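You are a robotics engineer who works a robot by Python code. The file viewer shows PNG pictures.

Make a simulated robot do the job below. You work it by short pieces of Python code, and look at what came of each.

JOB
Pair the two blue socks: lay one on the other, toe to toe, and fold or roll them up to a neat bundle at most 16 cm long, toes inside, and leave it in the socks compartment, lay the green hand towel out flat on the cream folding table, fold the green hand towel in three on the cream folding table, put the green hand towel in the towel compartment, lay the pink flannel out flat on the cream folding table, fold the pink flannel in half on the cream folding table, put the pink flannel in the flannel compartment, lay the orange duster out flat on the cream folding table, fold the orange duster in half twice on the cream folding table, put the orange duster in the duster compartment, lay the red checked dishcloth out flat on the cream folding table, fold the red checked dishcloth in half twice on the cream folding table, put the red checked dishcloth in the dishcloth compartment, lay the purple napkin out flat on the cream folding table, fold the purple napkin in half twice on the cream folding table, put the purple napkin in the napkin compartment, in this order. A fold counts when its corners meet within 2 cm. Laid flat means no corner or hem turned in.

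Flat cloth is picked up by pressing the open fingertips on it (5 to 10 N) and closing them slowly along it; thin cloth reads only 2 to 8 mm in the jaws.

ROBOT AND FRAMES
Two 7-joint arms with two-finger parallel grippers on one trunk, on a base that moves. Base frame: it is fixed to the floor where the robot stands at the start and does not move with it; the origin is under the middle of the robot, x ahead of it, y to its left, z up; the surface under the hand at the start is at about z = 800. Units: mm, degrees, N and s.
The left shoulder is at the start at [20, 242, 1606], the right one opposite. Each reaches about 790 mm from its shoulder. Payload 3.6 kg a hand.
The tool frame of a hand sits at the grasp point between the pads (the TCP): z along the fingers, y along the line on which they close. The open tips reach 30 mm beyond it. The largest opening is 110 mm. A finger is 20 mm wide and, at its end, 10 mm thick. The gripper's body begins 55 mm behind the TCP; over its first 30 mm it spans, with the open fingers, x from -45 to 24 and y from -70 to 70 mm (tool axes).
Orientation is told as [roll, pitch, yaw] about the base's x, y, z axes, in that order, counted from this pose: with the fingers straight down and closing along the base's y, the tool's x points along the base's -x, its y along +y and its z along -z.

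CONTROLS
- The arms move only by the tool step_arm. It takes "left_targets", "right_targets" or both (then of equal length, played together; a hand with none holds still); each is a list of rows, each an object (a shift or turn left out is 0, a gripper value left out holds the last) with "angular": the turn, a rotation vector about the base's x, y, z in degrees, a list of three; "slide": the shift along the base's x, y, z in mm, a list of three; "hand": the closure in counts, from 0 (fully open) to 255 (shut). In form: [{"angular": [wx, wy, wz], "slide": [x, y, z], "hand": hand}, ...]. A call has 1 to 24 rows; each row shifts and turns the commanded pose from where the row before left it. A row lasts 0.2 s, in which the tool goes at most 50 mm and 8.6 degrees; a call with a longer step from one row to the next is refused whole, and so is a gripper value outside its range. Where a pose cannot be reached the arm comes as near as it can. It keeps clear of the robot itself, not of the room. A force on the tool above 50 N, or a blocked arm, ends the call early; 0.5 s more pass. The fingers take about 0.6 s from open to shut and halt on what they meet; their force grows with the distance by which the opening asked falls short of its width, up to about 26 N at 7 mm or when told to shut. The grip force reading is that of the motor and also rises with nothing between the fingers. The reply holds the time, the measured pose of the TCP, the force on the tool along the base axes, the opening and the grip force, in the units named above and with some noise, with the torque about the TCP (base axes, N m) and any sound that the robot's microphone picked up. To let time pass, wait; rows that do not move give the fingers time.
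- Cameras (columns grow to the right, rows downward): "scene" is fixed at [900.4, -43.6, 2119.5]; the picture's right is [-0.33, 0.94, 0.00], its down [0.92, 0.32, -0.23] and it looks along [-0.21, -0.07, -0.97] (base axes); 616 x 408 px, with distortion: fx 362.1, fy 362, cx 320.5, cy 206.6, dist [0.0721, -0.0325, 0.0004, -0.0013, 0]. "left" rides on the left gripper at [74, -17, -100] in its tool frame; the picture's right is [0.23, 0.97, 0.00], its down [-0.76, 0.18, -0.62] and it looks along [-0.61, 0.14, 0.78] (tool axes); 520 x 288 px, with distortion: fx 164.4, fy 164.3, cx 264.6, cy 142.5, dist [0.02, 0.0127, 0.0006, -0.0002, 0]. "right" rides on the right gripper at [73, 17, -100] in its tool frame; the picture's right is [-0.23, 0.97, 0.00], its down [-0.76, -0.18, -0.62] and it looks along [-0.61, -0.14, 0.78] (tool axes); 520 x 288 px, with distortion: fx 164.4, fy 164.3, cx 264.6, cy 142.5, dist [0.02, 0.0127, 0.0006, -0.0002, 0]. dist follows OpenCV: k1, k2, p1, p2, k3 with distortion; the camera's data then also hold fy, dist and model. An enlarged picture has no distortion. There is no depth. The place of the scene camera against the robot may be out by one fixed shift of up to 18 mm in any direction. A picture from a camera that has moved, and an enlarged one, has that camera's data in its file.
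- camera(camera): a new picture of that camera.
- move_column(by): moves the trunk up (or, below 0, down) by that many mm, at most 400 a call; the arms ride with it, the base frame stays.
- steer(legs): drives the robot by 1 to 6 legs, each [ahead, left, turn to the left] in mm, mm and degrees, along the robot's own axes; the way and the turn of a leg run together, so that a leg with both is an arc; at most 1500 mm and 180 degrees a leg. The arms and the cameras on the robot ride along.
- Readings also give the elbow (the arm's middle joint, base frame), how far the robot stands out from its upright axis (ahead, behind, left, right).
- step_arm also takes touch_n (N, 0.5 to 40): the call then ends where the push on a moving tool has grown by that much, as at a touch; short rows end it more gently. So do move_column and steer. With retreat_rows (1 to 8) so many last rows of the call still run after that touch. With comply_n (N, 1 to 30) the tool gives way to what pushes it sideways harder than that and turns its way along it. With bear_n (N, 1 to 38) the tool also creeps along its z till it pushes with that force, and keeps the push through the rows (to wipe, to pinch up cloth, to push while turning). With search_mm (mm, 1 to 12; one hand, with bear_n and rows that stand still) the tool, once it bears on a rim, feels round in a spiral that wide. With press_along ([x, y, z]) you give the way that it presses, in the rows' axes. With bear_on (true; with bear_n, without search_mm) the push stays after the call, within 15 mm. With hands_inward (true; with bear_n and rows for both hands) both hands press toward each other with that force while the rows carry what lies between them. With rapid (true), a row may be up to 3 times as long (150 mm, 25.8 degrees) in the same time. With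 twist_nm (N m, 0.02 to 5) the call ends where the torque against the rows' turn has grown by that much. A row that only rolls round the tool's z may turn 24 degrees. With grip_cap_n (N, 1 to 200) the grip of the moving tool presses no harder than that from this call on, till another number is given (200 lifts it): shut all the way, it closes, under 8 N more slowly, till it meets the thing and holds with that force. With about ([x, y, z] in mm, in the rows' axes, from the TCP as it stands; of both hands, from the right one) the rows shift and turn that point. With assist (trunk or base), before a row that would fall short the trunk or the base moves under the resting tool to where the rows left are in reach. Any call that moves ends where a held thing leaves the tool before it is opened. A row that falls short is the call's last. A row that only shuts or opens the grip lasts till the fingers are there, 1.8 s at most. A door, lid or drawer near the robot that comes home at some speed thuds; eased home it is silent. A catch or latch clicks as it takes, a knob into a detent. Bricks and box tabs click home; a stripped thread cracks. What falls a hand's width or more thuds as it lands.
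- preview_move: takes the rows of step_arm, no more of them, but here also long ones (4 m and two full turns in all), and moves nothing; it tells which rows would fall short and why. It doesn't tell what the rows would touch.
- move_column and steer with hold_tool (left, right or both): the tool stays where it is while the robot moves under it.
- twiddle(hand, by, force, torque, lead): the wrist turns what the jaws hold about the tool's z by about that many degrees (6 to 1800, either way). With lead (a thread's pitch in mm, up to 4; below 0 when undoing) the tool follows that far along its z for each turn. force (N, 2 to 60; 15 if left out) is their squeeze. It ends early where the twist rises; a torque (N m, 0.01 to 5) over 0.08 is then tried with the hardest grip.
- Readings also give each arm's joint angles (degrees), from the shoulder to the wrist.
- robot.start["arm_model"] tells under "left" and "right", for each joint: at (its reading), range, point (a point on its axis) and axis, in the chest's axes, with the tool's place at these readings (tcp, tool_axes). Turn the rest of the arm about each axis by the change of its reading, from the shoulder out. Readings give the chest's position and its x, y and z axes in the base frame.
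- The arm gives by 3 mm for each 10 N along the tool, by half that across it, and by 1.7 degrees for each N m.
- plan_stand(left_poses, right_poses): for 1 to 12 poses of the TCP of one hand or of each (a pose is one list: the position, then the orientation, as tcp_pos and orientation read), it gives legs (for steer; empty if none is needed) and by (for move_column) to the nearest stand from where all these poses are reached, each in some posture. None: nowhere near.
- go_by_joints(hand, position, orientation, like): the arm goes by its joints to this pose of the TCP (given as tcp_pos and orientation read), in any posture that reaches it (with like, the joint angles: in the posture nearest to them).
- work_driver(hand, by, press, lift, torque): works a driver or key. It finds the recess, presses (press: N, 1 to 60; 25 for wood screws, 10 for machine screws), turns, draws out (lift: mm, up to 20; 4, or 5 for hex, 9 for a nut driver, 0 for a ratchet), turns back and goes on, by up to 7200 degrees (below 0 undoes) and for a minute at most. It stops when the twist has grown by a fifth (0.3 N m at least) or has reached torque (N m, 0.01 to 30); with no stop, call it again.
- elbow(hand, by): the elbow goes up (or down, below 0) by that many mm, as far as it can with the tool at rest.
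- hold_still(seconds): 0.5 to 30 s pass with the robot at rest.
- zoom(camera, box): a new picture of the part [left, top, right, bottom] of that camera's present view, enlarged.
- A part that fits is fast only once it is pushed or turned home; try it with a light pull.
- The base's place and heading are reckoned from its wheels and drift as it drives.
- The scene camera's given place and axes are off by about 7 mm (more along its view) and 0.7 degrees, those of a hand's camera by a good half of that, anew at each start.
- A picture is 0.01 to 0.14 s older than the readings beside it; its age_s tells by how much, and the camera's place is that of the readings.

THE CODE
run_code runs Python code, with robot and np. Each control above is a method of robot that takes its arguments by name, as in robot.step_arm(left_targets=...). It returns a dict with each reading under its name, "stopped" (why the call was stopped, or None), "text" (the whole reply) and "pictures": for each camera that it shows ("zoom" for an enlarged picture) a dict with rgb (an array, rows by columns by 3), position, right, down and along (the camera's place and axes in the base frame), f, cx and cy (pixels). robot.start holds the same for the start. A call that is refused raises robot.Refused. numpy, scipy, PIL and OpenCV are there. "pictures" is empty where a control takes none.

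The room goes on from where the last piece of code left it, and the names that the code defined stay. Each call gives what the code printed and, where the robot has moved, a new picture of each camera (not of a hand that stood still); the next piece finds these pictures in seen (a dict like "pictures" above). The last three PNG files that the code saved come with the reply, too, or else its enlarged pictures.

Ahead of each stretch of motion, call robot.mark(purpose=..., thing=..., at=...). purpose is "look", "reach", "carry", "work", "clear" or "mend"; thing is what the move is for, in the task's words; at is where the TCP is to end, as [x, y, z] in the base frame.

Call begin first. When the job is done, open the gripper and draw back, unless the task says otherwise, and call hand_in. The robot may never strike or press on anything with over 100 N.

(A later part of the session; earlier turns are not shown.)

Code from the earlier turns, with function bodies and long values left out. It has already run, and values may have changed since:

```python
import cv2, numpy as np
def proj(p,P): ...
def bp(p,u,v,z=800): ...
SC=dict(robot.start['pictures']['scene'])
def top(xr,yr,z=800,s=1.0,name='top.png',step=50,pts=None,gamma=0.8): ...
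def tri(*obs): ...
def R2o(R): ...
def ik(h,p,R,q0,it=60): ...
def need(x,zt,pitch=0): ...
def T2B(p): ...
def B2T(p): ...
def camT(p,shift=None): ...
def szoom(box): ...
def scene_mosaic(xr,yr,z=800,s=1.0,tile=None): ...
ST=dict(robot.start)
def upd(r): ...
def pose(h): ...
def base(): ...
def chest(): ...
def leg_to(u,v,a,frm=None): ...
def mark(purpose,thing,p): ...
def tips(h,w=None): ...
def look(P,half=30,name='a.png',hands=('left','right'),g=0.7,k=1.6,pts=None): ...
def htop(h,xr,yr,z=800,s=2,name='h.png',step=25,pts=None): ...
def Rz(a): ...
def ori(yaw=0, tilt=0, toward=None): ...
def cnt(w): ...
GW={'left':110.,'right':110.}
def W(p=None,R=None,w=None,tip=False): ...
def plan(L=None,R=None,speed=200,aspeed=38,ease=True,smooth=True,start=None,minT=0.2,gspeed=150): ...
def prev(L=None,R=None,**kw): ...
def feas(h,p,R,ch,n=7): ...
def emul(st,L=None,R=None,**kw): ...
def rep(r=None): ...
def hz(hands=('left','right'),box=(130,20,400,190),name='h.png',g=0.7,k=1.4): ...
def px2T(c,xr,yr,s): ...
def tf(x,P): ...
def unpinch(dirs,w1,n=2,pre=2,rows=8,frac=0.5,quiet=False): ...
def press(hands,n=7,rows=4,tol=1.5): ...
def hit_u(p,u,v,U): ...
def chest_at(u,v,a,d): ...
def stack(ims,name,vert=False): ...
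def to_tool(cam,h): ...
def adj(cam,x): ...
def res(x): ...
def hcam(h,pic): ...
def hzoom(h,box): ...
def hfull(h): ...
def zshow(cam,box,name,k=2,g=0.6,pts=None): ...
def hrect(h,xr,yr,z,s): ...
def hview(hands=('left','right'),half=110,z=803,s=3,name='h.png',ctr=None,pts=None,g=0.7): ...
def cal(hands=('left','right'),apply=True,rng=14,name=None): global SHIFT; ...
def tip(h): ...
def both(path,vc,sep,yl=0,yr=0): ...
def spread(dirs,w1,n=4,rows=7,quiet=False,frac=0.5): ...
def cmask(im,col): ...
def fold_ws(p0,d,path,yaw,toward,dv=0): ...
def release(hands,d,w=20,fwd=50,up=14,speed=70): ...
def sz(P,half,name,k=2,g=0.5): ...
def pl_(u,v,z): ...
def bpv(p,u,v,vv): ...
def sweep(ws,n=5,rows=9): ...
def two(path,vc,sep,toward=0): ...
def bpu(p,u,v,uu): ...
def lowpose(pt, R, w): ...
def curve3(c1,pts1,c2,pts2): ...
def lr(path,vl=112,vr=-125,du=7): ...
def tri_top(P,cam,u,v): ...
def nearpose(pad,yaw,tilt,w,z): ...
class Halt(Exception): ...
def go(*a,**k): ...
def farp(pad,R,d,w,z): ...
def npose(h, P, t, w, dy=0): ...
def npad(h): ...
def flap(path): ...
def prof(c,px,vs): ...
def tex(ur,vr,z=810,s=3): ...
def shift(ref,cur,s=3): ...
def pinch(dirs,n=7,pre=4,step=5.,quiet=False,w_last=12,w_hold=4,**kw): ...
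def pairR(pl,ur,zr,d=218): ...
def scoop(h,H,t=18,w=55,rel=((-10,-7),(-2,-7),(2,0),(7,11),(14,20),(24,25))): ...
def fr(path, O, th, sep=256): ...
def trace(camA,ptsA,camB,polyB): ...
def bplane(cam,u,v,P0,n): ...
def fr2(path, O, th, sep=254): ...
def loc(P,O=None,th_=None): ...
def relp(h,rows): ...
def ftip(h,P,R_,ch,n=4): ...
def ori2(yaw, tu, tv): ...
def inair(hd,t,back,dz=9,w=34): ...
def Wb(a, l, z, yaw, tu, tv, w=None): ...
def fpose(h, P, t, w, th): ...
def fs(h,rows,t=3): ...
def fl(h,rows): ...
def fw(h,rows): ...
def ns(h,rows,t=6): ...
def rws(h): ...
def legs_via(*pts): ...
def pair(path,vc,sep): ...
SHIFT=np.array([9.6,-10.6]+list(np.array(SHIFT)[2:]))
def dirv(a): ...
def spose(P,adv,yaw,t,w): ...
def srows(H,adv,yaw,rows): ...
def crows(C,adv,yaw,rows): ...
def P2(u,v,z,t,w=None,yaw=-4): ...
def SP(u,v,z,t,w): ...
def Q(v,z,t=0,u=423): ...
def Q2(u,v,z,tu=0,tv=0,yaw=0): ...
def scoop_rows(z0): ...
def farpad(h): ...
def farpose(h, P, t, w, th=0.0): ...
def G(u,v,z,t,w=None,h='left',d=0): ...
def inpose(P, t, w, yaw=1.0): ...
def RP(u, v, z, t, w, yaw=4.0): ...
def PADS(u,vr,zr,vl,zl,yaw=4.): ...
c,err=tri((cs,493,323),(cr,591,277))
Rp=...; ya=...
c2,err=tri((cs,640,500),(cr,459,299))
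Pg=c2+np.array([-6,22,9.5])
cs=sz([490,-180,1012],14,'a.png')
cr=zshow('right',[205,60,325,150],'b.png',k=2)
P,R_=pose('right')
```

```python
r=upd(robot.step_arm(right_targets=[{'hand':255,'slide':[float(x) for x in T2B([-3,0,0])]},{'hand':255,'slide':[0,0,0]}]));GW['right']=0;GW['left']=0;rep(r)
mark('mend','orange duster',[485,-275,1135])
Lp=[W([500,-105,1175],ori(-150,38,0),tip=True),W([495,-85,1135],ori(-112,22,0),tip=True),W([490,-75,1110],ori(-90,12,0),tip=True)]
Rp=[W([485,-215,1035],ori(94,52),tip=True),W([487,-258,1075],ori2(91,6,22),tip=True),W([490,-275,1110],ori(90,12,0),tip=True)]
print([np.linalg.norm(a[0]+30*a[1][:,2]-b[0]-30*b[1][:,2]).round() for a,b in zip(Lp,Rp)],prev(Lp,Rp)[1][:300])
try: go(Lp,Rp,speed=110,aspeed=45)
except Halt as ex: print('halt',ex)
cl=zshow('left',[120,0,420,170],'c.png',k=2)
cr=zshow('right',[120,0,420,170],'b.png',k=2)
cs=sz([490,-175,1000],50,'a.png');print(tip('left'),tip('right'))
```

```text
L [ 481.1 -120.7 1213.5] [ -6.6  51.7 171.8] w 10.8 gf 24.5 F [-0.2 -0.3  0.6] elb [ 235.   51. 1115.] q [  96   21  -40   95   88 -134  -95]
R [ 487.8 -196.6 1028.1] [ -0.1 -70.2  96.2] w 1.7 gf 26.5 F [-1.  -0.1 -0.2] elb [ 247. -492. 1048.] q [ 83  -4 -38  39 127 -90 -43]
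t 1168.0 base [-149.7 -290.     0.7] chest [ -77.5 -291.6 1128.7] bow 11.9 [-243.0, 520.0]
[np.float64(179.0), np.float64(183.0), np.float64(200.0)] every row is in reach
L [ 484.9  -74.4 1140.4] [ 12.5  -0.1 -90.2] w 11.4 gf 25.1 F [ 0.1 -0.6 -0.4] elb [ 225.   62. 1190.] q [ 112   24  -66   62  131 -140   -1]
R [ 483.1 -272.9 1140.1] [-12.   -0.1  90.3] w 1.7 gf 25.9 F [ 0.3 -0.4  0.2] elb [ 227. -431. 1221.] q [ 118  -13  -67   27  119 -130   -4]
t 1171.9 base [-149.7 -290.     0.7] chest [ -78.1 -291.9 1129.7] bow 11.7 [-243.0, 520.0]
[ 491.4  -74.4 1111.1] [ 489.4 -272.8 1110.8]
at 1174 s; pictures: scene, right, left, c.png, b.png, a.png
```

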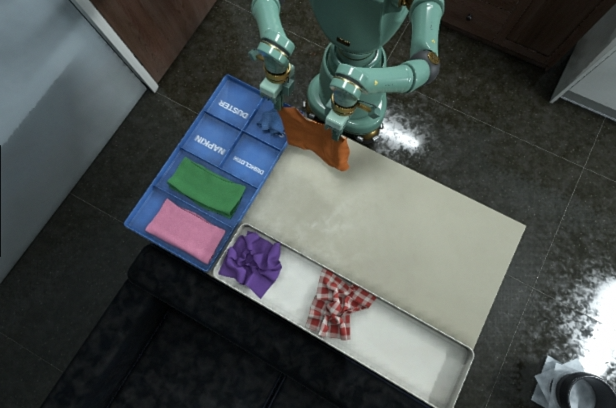

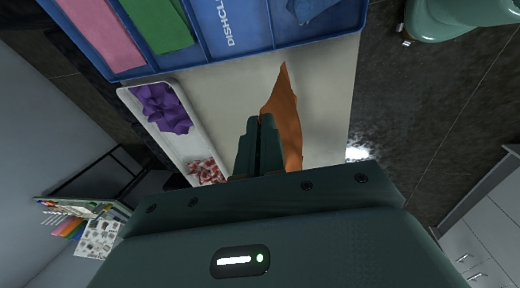

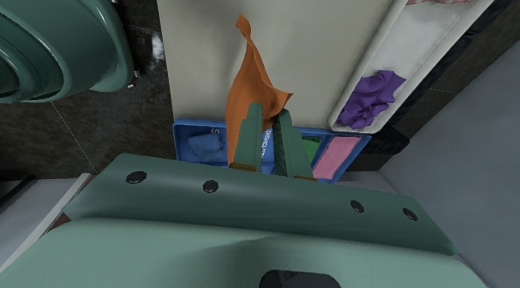

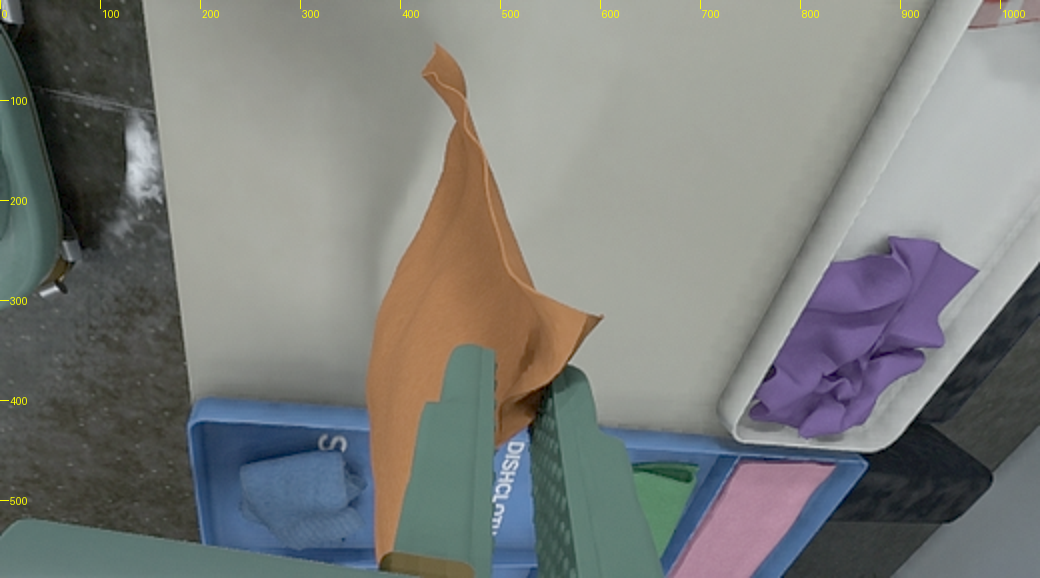

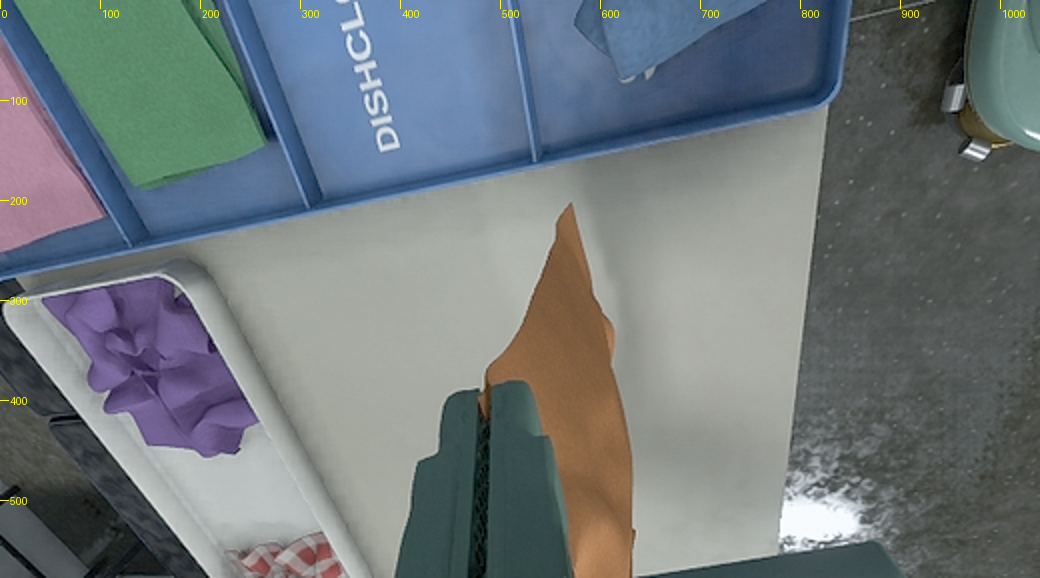

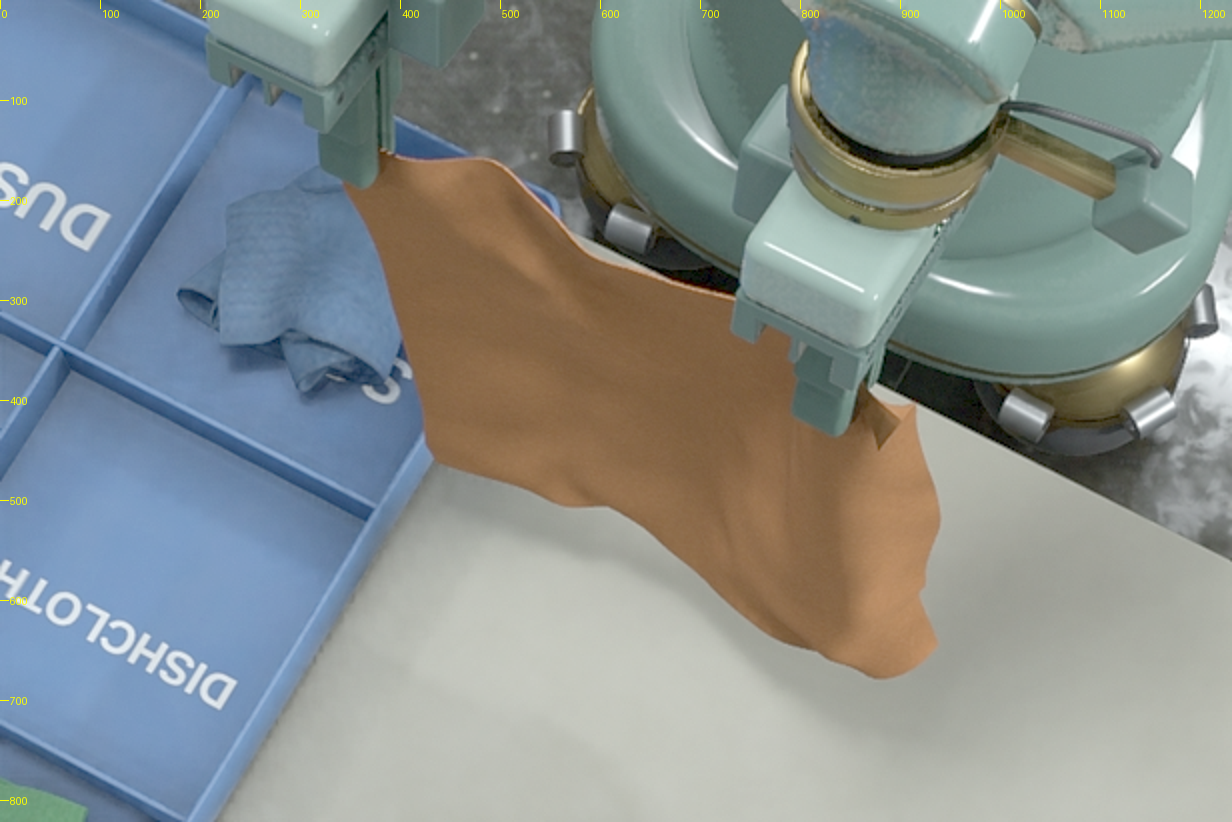

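```python
S=camT(SC,SHIFT)
for p in [(549,95),(600,135),(520,58),(465,30),(545,365),(527,227),(473,348)]: print(p,bp(S,*p,0).round(),bp(S,*p,801).round())
zshow('scene',[380,0,616,260],'a.png',k=2)
print(ST.get('stands out (ahead, behind, left, right)'),[k for k in ST if 'stand' in k])
# reach checks
for b in ((-150,290),(-150,330),(-150,370),(-100,330),(-60,330),(-60,380)):
    path=[P2(420,560,860,0,50,yaw=0),P2(420,650,830,50,50,yaw=0),P2(420,620,795,50,50,yaw=0),P2(420,632,808,50,4,yaw=0),P2(420,600,880,25,yaw=0),P2(420,525,915,0,yaw=0),P2(420,450,880,-22,yaw=0),P2(420,412,822,-35,yaw=0)]
    print(b,emul((*b,0.5,480),path,None),'|',emul((*b,0.5,480),[G(420,440,860,10),G(320,440,850,50),G(330,440,795,50),G(345,440,808,50),G(400,440,960,30)],None))
```

```text
(549, 95) [-847.  782.    0.] [-184.  521.  801.]
(600, 135) [-734. 1148.    0.] [-114.  748.  801.]
(520, 58) [-1010.   525.     0.] [-285.  361.  801.]
(465, 30) [-1038.   129.     0.] [-303.  115.  801.]
(545, 365) [ 667. 1319.    0.] [758. 855. 801.]
(527, 227) [  9. 974.   0.] [348. 640. 801.]
(473, 348) [773. 957.   0.] [824. 630. 801.]
None ['stands out']
(-150, 290) ok | ok
(-150, 330) ok | ok
(-150, 370) ok | ok
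(-100, 330) ok | ok
(-60, 330) ok | left hand would fall short: row 13, 14, 15 (row 13: joint 4 at its end (1 is at the shoulder); short by 11.0 mm and 3.0 degrees; a
(-60, 380) ok | left hand would fall short: row 15, 16 (row 15: the arm would meet the robot's body; short by 14.0 mm and 7.0 degrees; another pos
at 1174 s; pictures: scene, a.png
```

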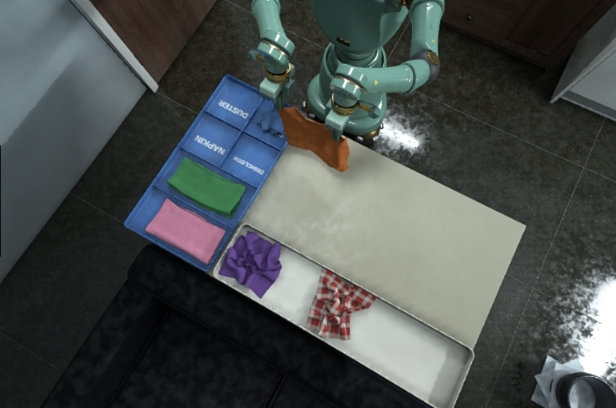

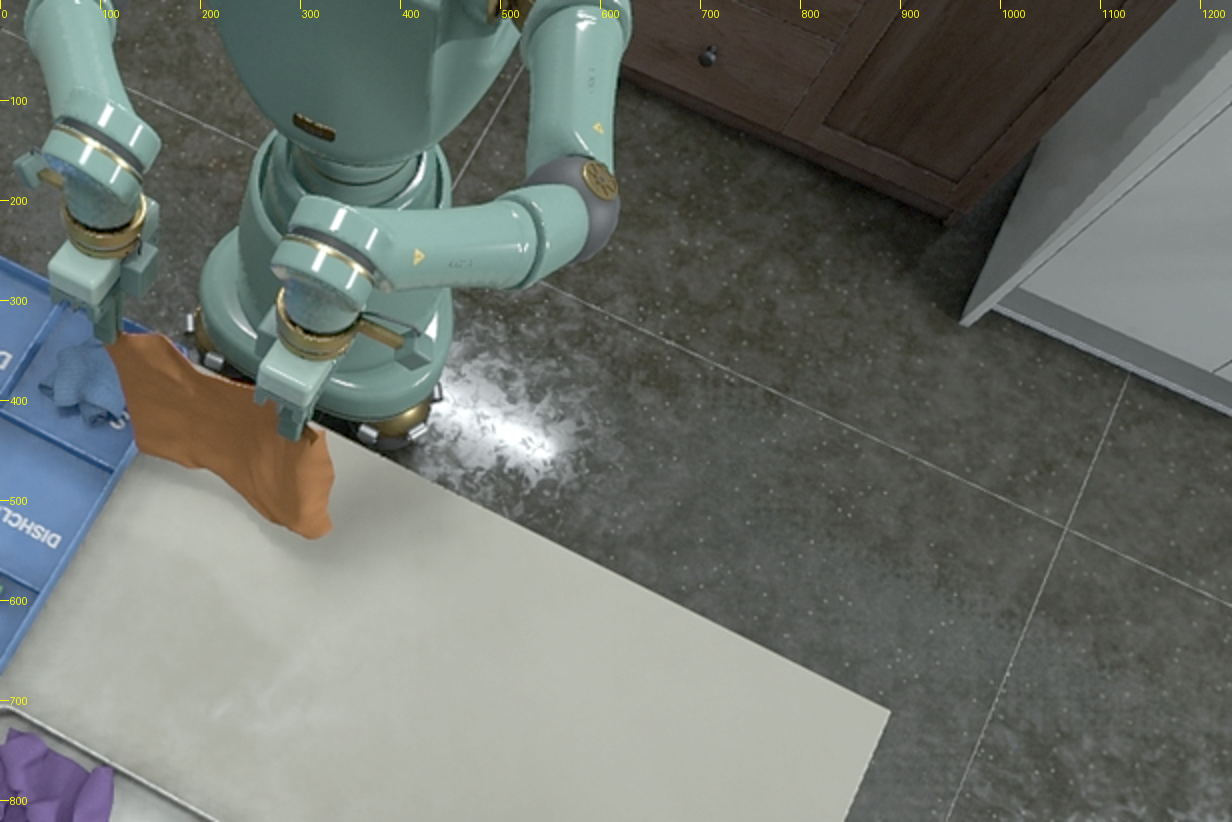

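```python
mark('carry','orange duster',[685,579,1085])
r=upd(robot.steer(legs=[leg_to(-38,470,0.5,frm=base())]));rep(r)
def lay_rows(path,vl,vr,dl=0.):
    # dl: how much shorter the cloth hangs from the left hand
    L=[];R=[]
    for u,z,t in path:
        k=np.clip((z-830)/150.,0,1)
        L.append(W([u+dl*(1-k),vl,z-dl*k],ori(-90,t,0),tip=True));R.append(W([u,vr,z],ori(90,t,0),tip=True))
    return L,R
L,R=lay_rows([(700,1072,31)],579,372,9)
try: go(L,R,speed=110)
except Halt as ex: print('halt',ex)
upd(robot.hold_still(seconds=0.8))
cr=zshow('right',[250,20,370,180],'b.png',k=2)
cl=zshow('left',[170,0,330,160],'c.png',k=2)
cs=sz([690,480,900],45,'a.png');
```

```text
L [ 584.7  699.9 1140.1] [ 12.4  -0.2 -89.5] w 11.4 gf 25.8 F [ 0.6 -0.3 -0.2] elb [ 323.  827. 1189.] q [ 111   25  -66   63  131 -140   -2]
R [ 588.4  500.8 1139.1] [-12.1   0.2  91.1] w 1.7 gf 25.6 F [-0.   0.3  0.4] elb [ 334.  336. 1222.] q [ 118  -14  -67   27  119 -130   -4]
t 1179.0 base [-43.2 474.5   1.5] chest [  28.2  473.1 1131.3] bow 11.7 [-244.0, 519.0]
L [ 685.5  577.5 1088.4] [ 30.9   0.  -89.7] w 11.3 gf 26.0 F [ 0.2 -0.1  0.4] elb [ 351.  715. 1157.] q [ 105    3  -62   44   86 -104  -24]
R [ 683.   372.2 1098.8] [-30.9   0.2  89.9] w 1.7 gf 26.1 F [ 0.5 -1.3 -0.4] elb [ 364.  215. 1165.] q [ 106   10  -68   51   92 -106  -18]
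t 1181.7 base [-43.3 474.3   1.5] chest [  28.1  472.6 1131.3] bow 11.7 [-244.0, 519.0]
at 1184 s; pictures: scene, right, left, b.png, c.png, a.png
```

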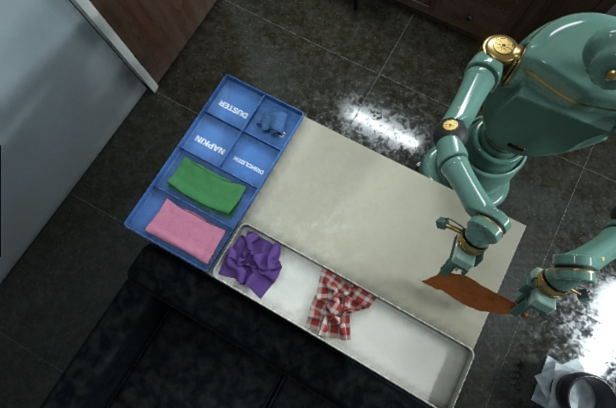

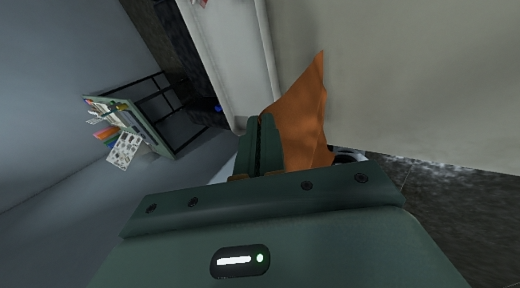

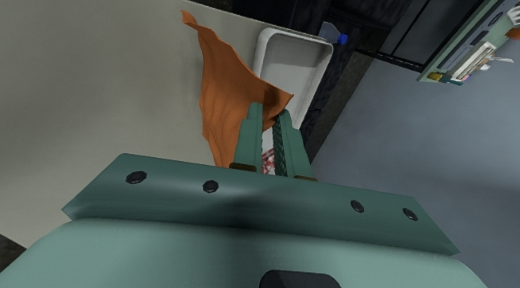

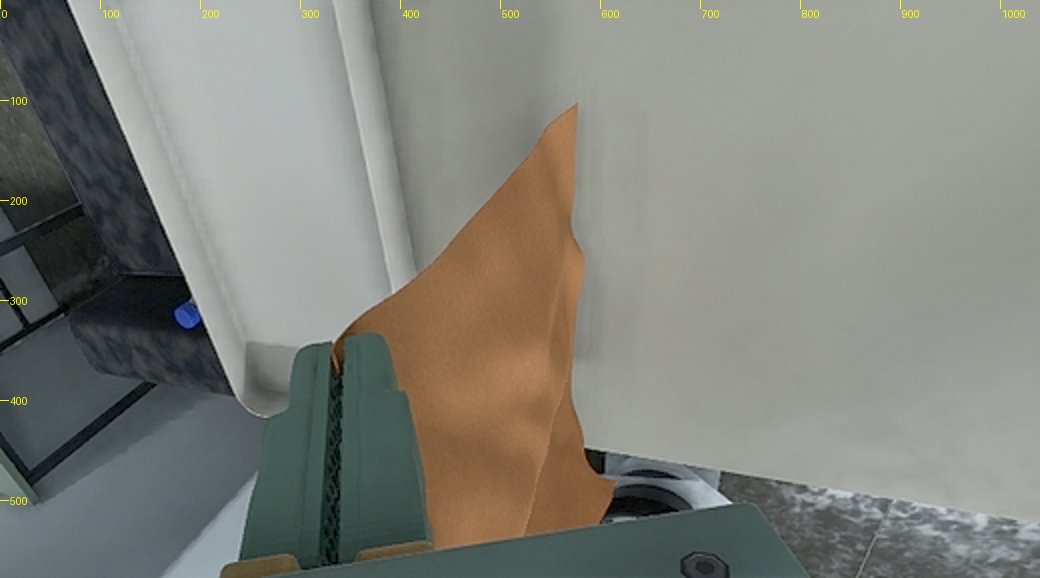

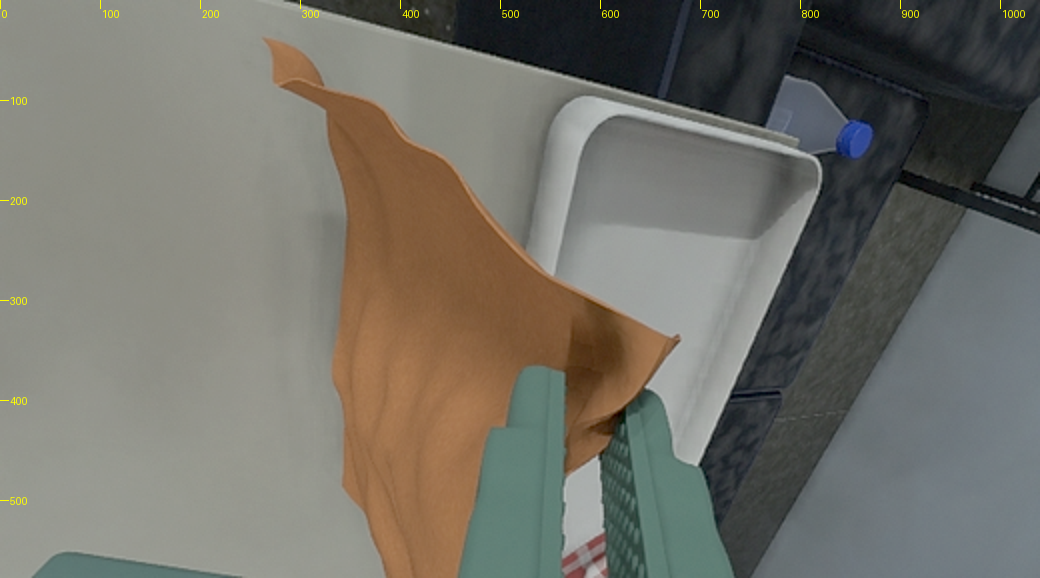

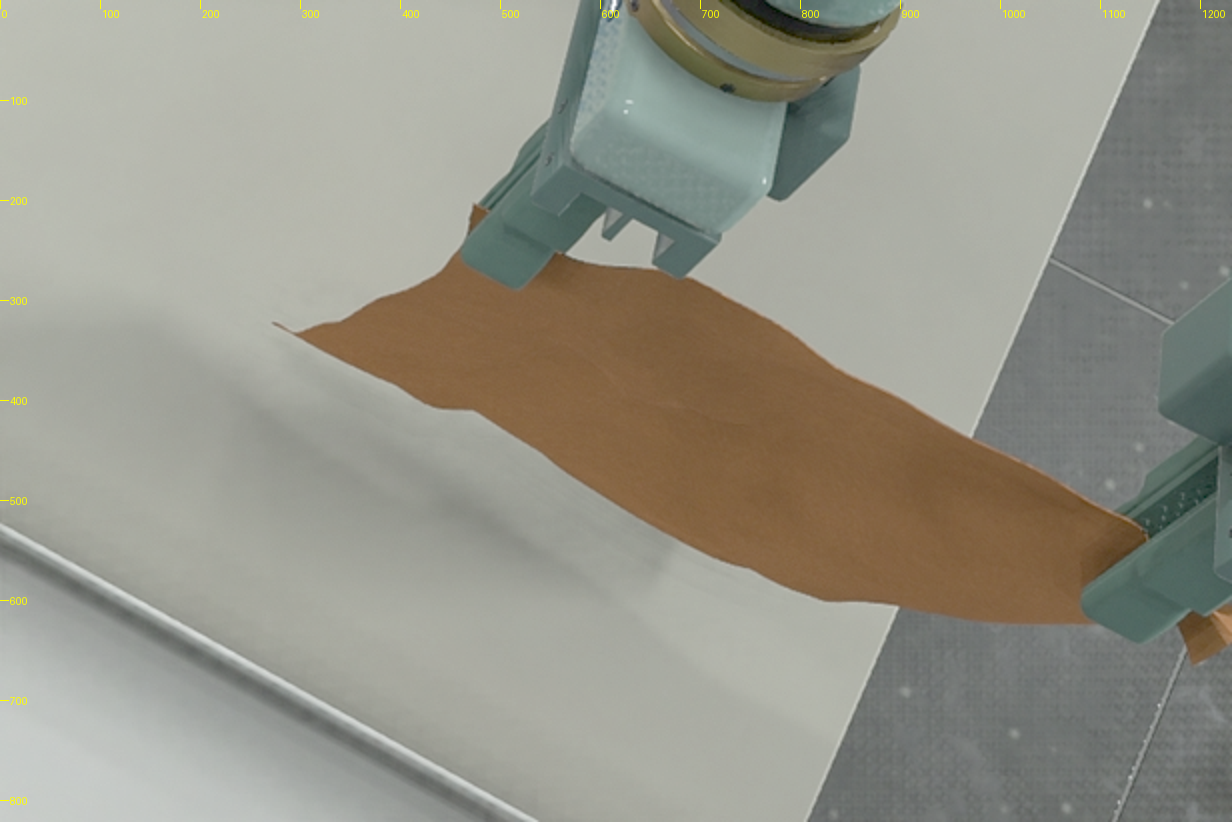

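```python
print('edge',bp(cl,400,33,801),bp(cl,700,110,801),bp(cr,590,449,801),bp(cr,1000,516,801),bp(cs,898,607,801),bp(cs,1050,258,801))
print('BL',tri((cl,264,38),(cr,615,481)),'BR',tri((cs,273,323),(cr,578,104)),tri((cl,344,486),(cr,578,104)))
print('mid',tri((cl,334,378),(cr,585,258)),tri((cs,470,410),(cr,585,258)))
P,R_=pose('right')
print(tip('left'),tip('right'),[proj(cs,q)[0].round() for q in tips('right').reshape(-1,3)])
```

```text
edge [742.7 630.3 801. ] [943.1 630.8 801. ] [706.  626.1 801. ] [473.6 625.3 801. ] [690.4 632.8 801. ] [540.3 634.7 801. ]
BL (array([677.4, 619.3, 838.2]), array([1.6, 1.6])) BR (array([709.5, 373.9, 817.7]), array([0.6, 0.6])) (array([711. , 373.3, 818.2]), array([1.6, 1.6]))
mid (array([705.7, 457.7, 819.7]), array([0.4, 0.4])) (array([704.1, 453.4, 825.8]), array([1.3, 1.3]))
[ 700.5  577.6 1062.7] [ 698.4  371.9 1072.8] [array([525., 279.]), array([466., 248.]), array([460., 272.]), array([520., 303.]), array([526., 275.]), array([467., 244.]), array([473., 220.]), array([532., 251.])]
at 1184 s; pictures: none, as the robot has not moved
```

```python
mark('work','orange duster',[600,568,1050])
L,R=lay_rows([(686,1055,30),(657,1046,29),(615,1034,27)],568,361,13)
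try: go(L,R,speed=100)
except Halt as ex: print('halt',ex)
cr=zshow('right',[200,20,380,180],'b.png',k=2)
cl=zshow('left',[170,0,330,160],'c.png',k=2)
cs=sz([650,490,850],40,'a.png');
```

```text
L [ 601.7  570.4 1049.6] [ 27.3   0.2 -90.1] w 11.3 gf 25.6 F [-0.4  0.3 -1. ] elb [ 342.  778. 1115.] q [  97   15  -65   77   97 -118    2]
R [ 602.5  362.4 1060.1] [-27.4  -0.1  90.4] w 1.7 gf 25.8 F [0.3 0.1 0.2] elb [ 351.  140. 1139.] q [ 102   24  -72   82  102 -114    3]
t 1186.1 base [-43.3 474.3   1.5] chest [  26.4  471.8 1131.7] bow 11.6 [-244.0, 519.0]
at 1186 s; pictures: scene, right, left, b.png, c.png, a.png
```

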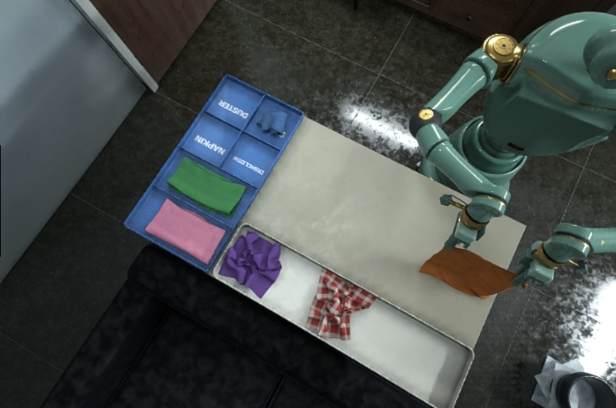

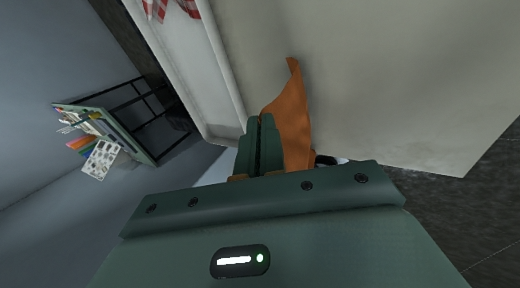

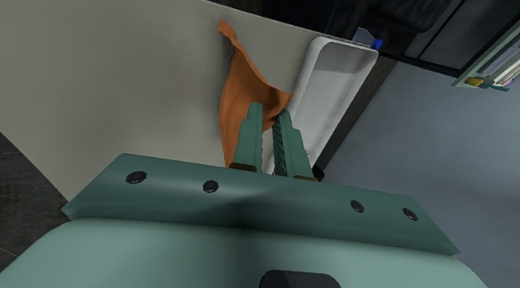

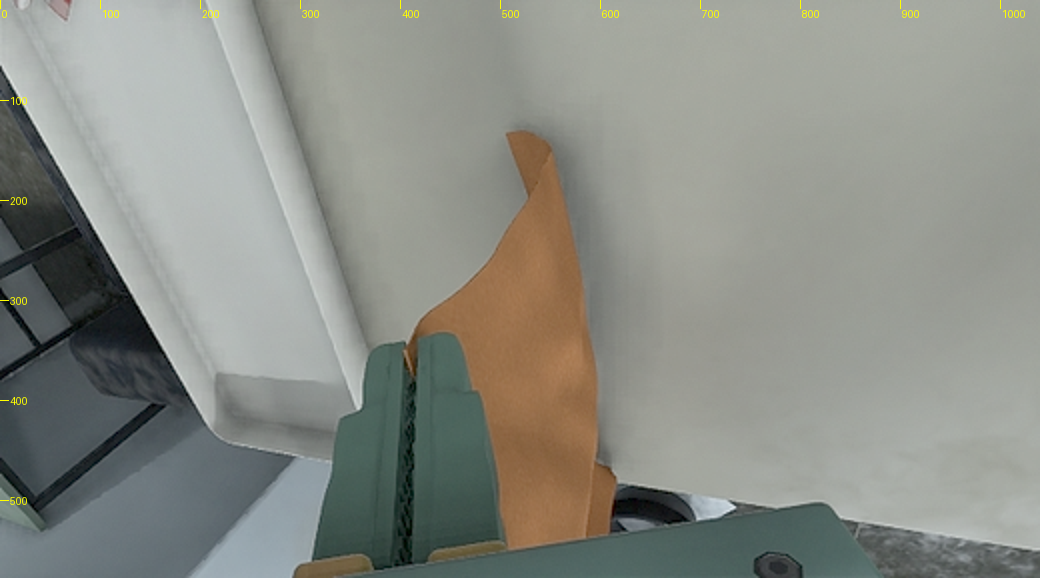

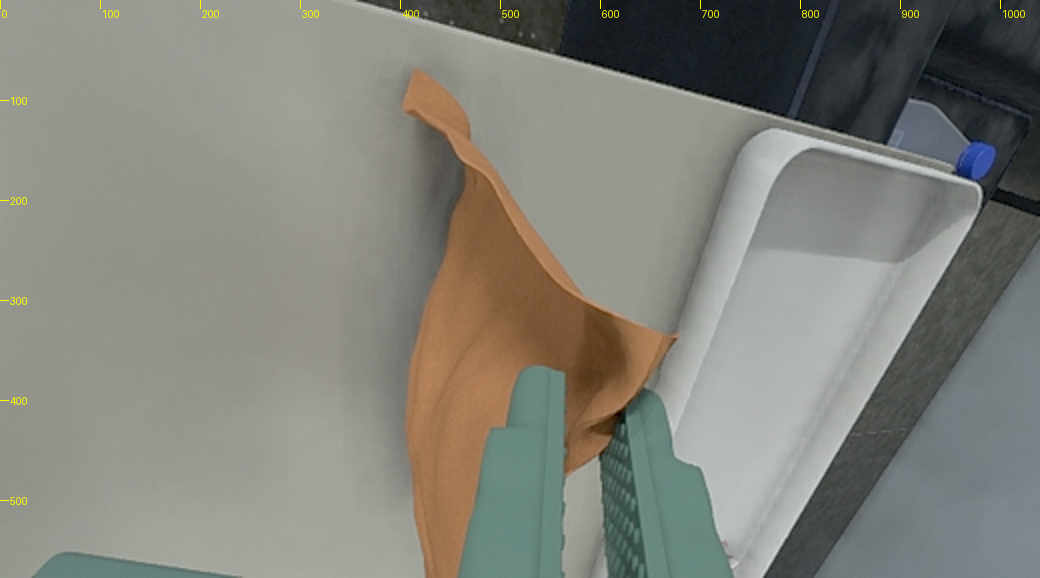

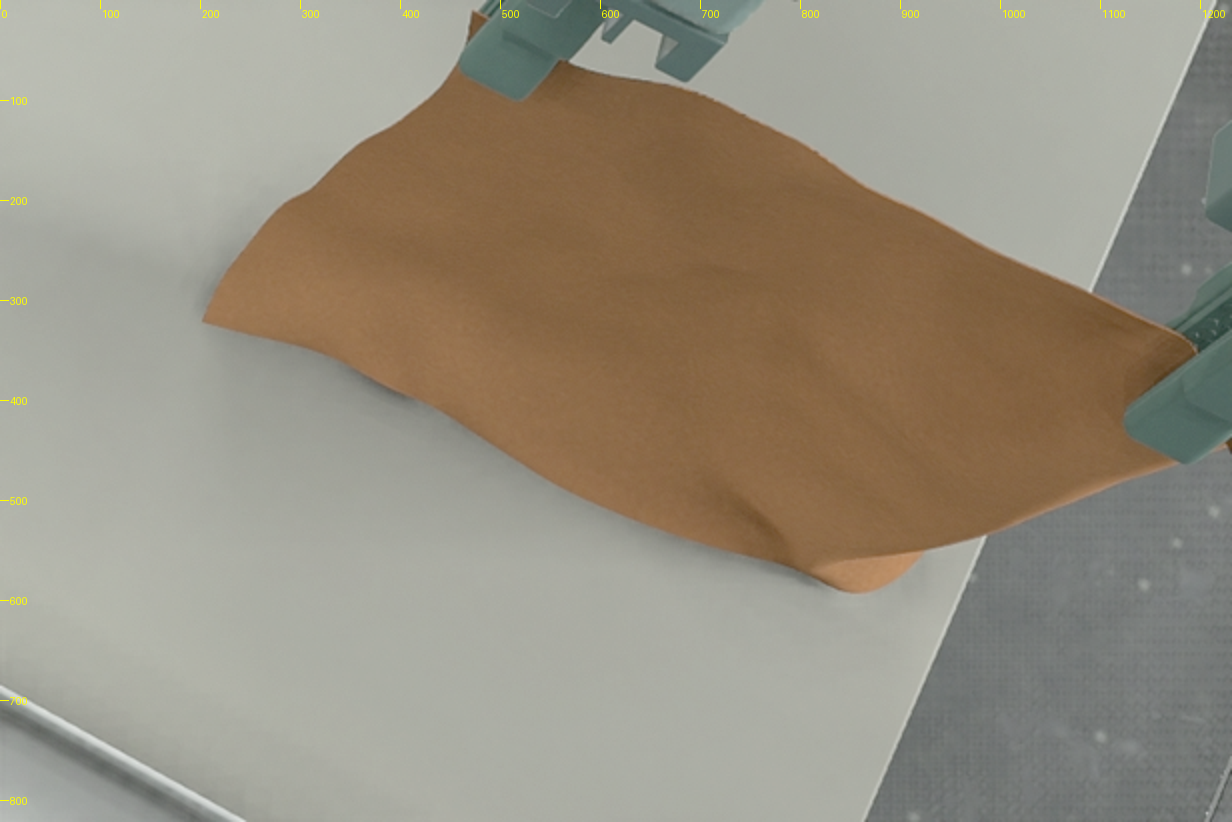

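```python
mark('work','orange duster',[390,568,850])
L,R=lay_rows([(580,1003,27),(528,943,28),(472,884,30),(424,842,32),(396,822,35)],569,361,10)
try: go(L,R,speed=130)
except Halt as ex: print('halt',ex)
top((320,720),(280,680),802,2.2,'a.png')
cr=zshow('right',[130,40,370,190],'b.png',k=1.5)
cl=zshow('left',[160,20,420,190],'c.png',k=1.5)
```

```text
L [386.7 567.7 845.5] [ 34.9  -0.1 -90.1] w 11.3 gf 25.9 F [ 0.2 -0.6  0.7] elb [276. 855. 986.] q [  70   31  -87  130   67 -121   42]
R [377.9 360.1 847.1] [-34.5   0.   89.8] w 1.7 gf 26.0 F [-0.5 -0.2  0.2] elb [ 296.   71. 1012.] q [  76   37  -94  135   68 -119   49]
t 1189.8 base [-43.3 474.3   1.5] chest [  26.2  471.8 1131.7] bow 11.6 [-244.0, 519.0]
at 1190 s; pictures: scene, right, left, a.png, b.png, c.png
```

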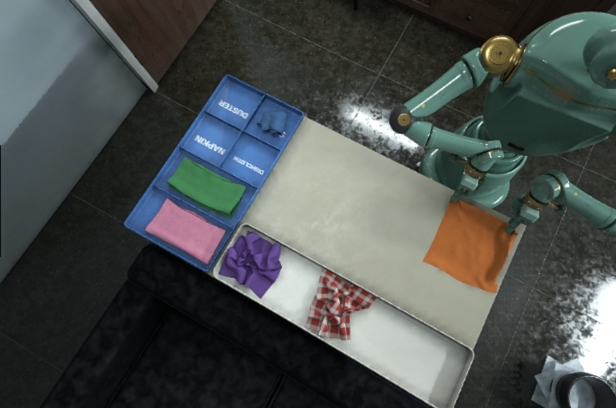

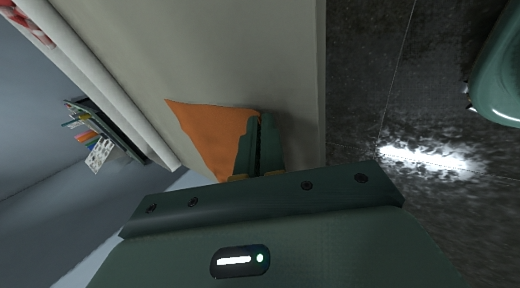

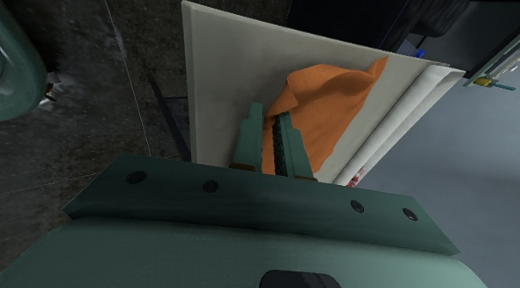

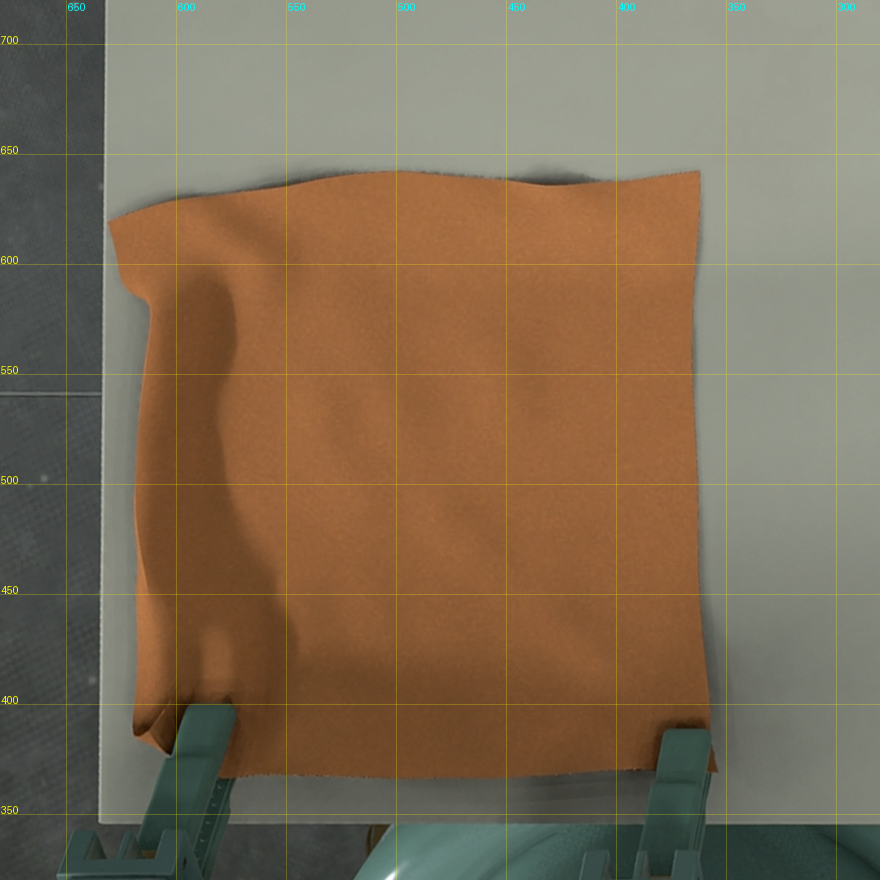

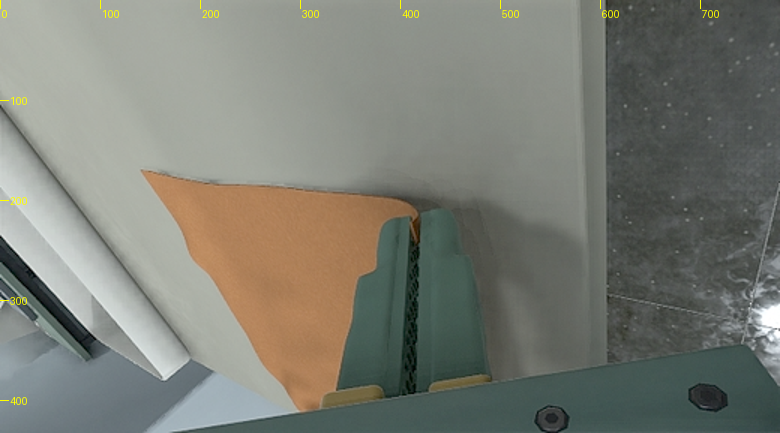

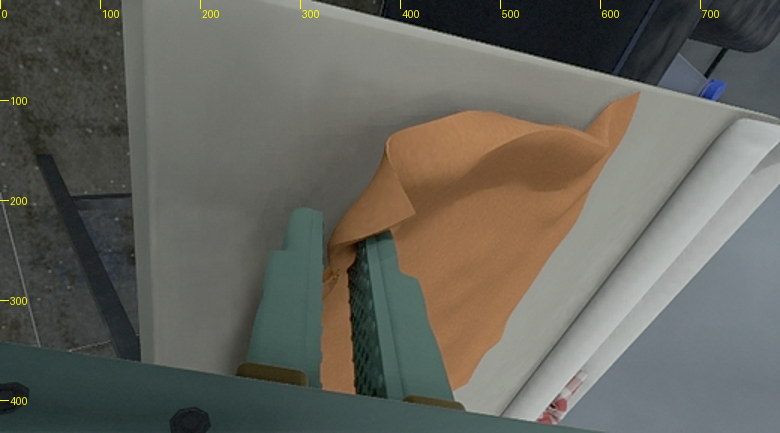

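```python
mark('clear','orange duster',[375,568,890])
L=[W([400,570,816],ori(-90,36,0),tip=True)]+[npose('left',[395+a,570,812+b],t,w) for a,b,t,w in ((-2,0,36,22),(-9,3,32,34),(-20,14,26,40),(-24,44,16,44))]
R=[W([389,361,815],ori(90,36,0),tip=True)]+[npose('right',[388+a,361,814+b],t,w) for a,b,t,w in ((0,-1,36,14),(-5,3,34,22),(-14,15,30,26),(-18,42,18,40))]
print(prev(L,R)[1][:300])
try: go(L,R,speed=45)
except Halt as ex: print('halt',ex)
top((320,720),(280,680),802,2.2,'a.png')
cr=zshow('right',[130,0,370,190],'b.png',k=1.5)
cl=zshow('left',[160,0,420,190],'c.png',k=1.5)
```

```text
every row is in reach
L [385.8 570.9 891.5] [ 16.1   0.  -89.8] w 43.8 gf 0.1 F [ 0.  -0.1  0.4] elb [ 301.  857. 1031.] q [  81   31  -79  124  102 -123   40]
R [380.6 359.9 890.9] [-18.3  -0.2  90.2] w 39.9 gf 0.1 F [0.6 0.2 0.4] elb [ 312.   68. 1056.] q [  86   38  -86  131   97 -116   41]
t 1192.9 base [-43.3 474.3   1.5] chest [  27.5  471.8 1130.8] bow 11.7 [-244.0, 519.0]
at 1193 s; pictures: scene, right, left, a.png, b.png, c.png
```

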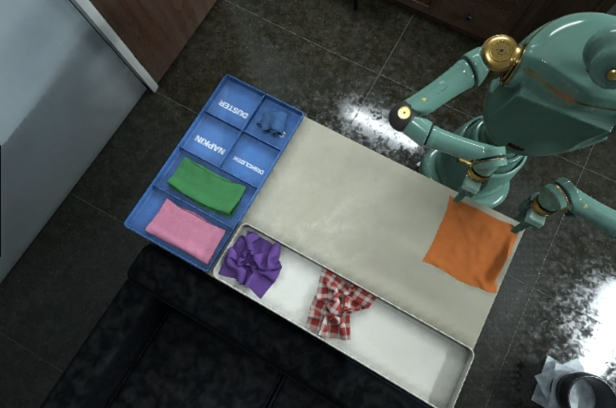

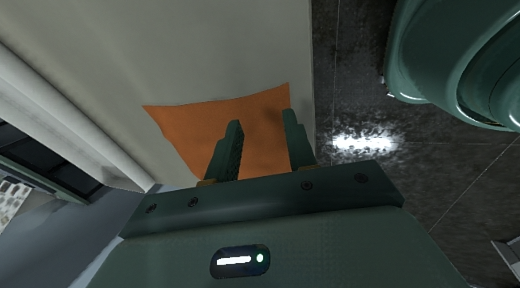

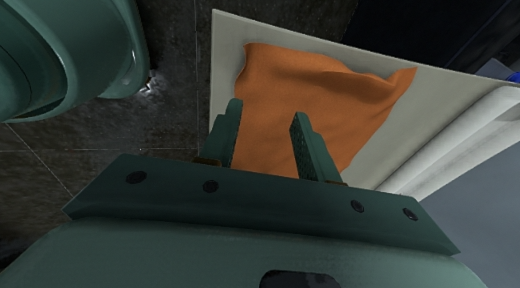

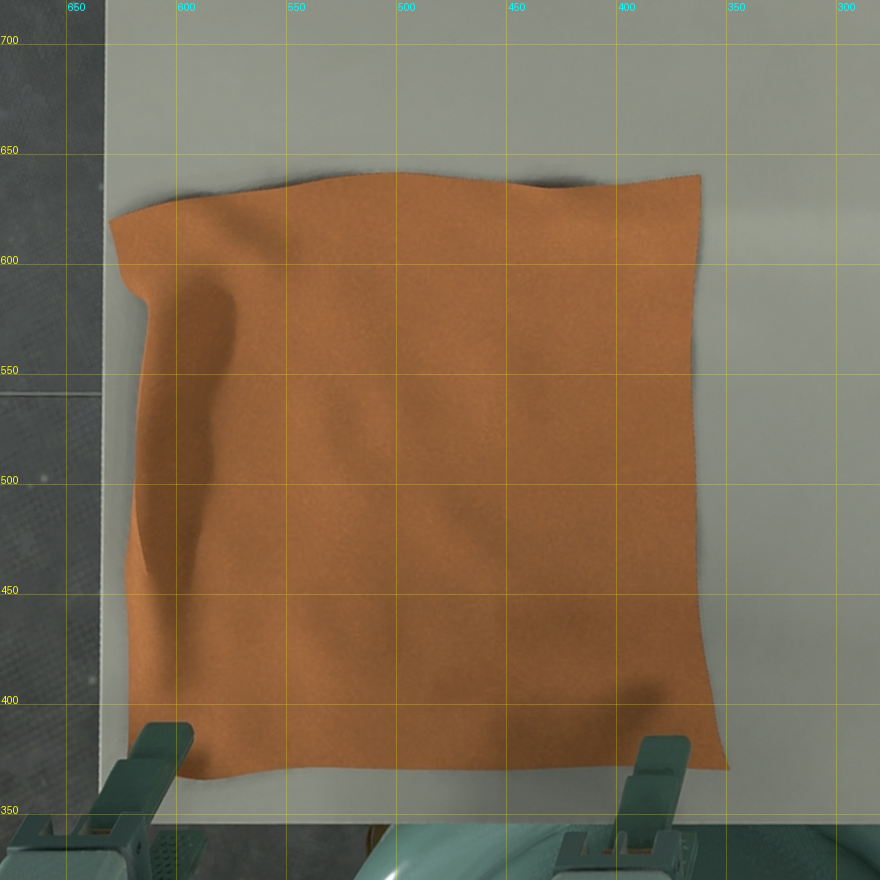

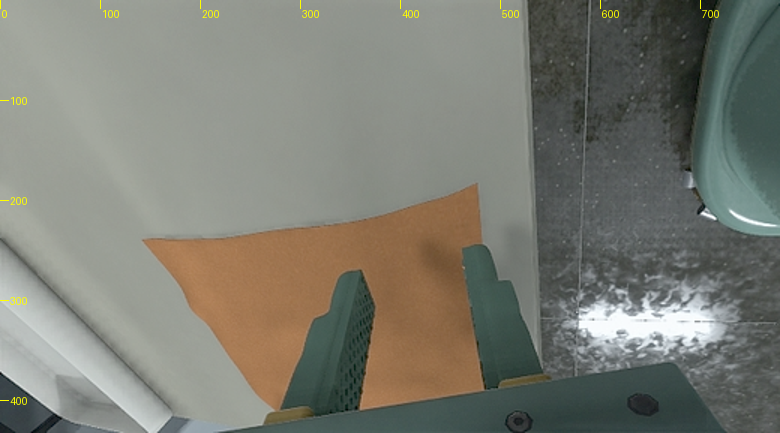

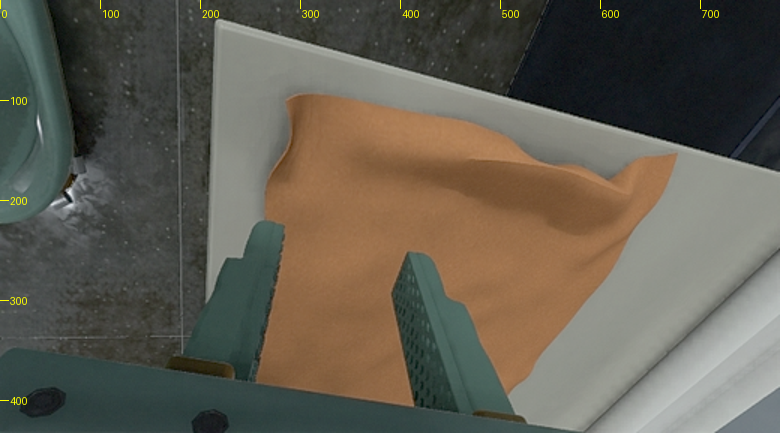

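```python
print(bp(cr,478,183,802),bp(cl,287,101,806),bp(cr,143,239,802),bp(cl,677,153,802))
mark('work','orange duster',[535,360,833])
L=[W([470,585,875],ori(-90,8,0),44,tip=True),W([560,595,870],ori(-90,0,0),40,tip=True),W([570,595,868],ori(-90,0,0),40,tip=True)]
R=[W([470,372,862],ori(90,8,0),60,tip=True),W([535,381,828],ori(90,0,0),80,tip=True),W([537,381,805],ori(90,0,0),80,tip=True)]
go(L,R,speed=160,quiet=True)
r=press(['right'],n=3,rows=2)
s=[float(x) for x in T2B([0,-7,0])]
r=upd(robot.step_arm(right_targets=[{'slide':s}]*3,bear_n=3));rep(r)
top((320,720),(280,680),802,2.2,'a.png')
cl=zshow('left',[60,0,460,220],'c.png',k=2)
```

```text
[374.4 344.8 802. ] [378.3 612.3 806. ] [634.7 357.7 802. ] [620.5 627.2 802. ]
L [571.1 594.  897.6] [ -0.3   0.  -90.1] w 40.3 gf 0.1 F [-1.   0.7  0.5] elb [ 340.  767. 1056.] q [  86   13  -67   61  110 -123   -6]
R [536.3 360.1 831.5] [ 0.   0.1 89.9] w 79.9 gf 0.1 F [1.1 0.3 3.6] elb [ 342.  148. 1033.] q [  82   22  -78   75  106 -109   -2]
t 1197.5 base [-43.3 474.3   1.5] chest [  26.2  471.  1131.5] bow 11.7 [-244.0, 519.0]
at 1198 s; pictures: scene, right, left, a.png, c.png
```

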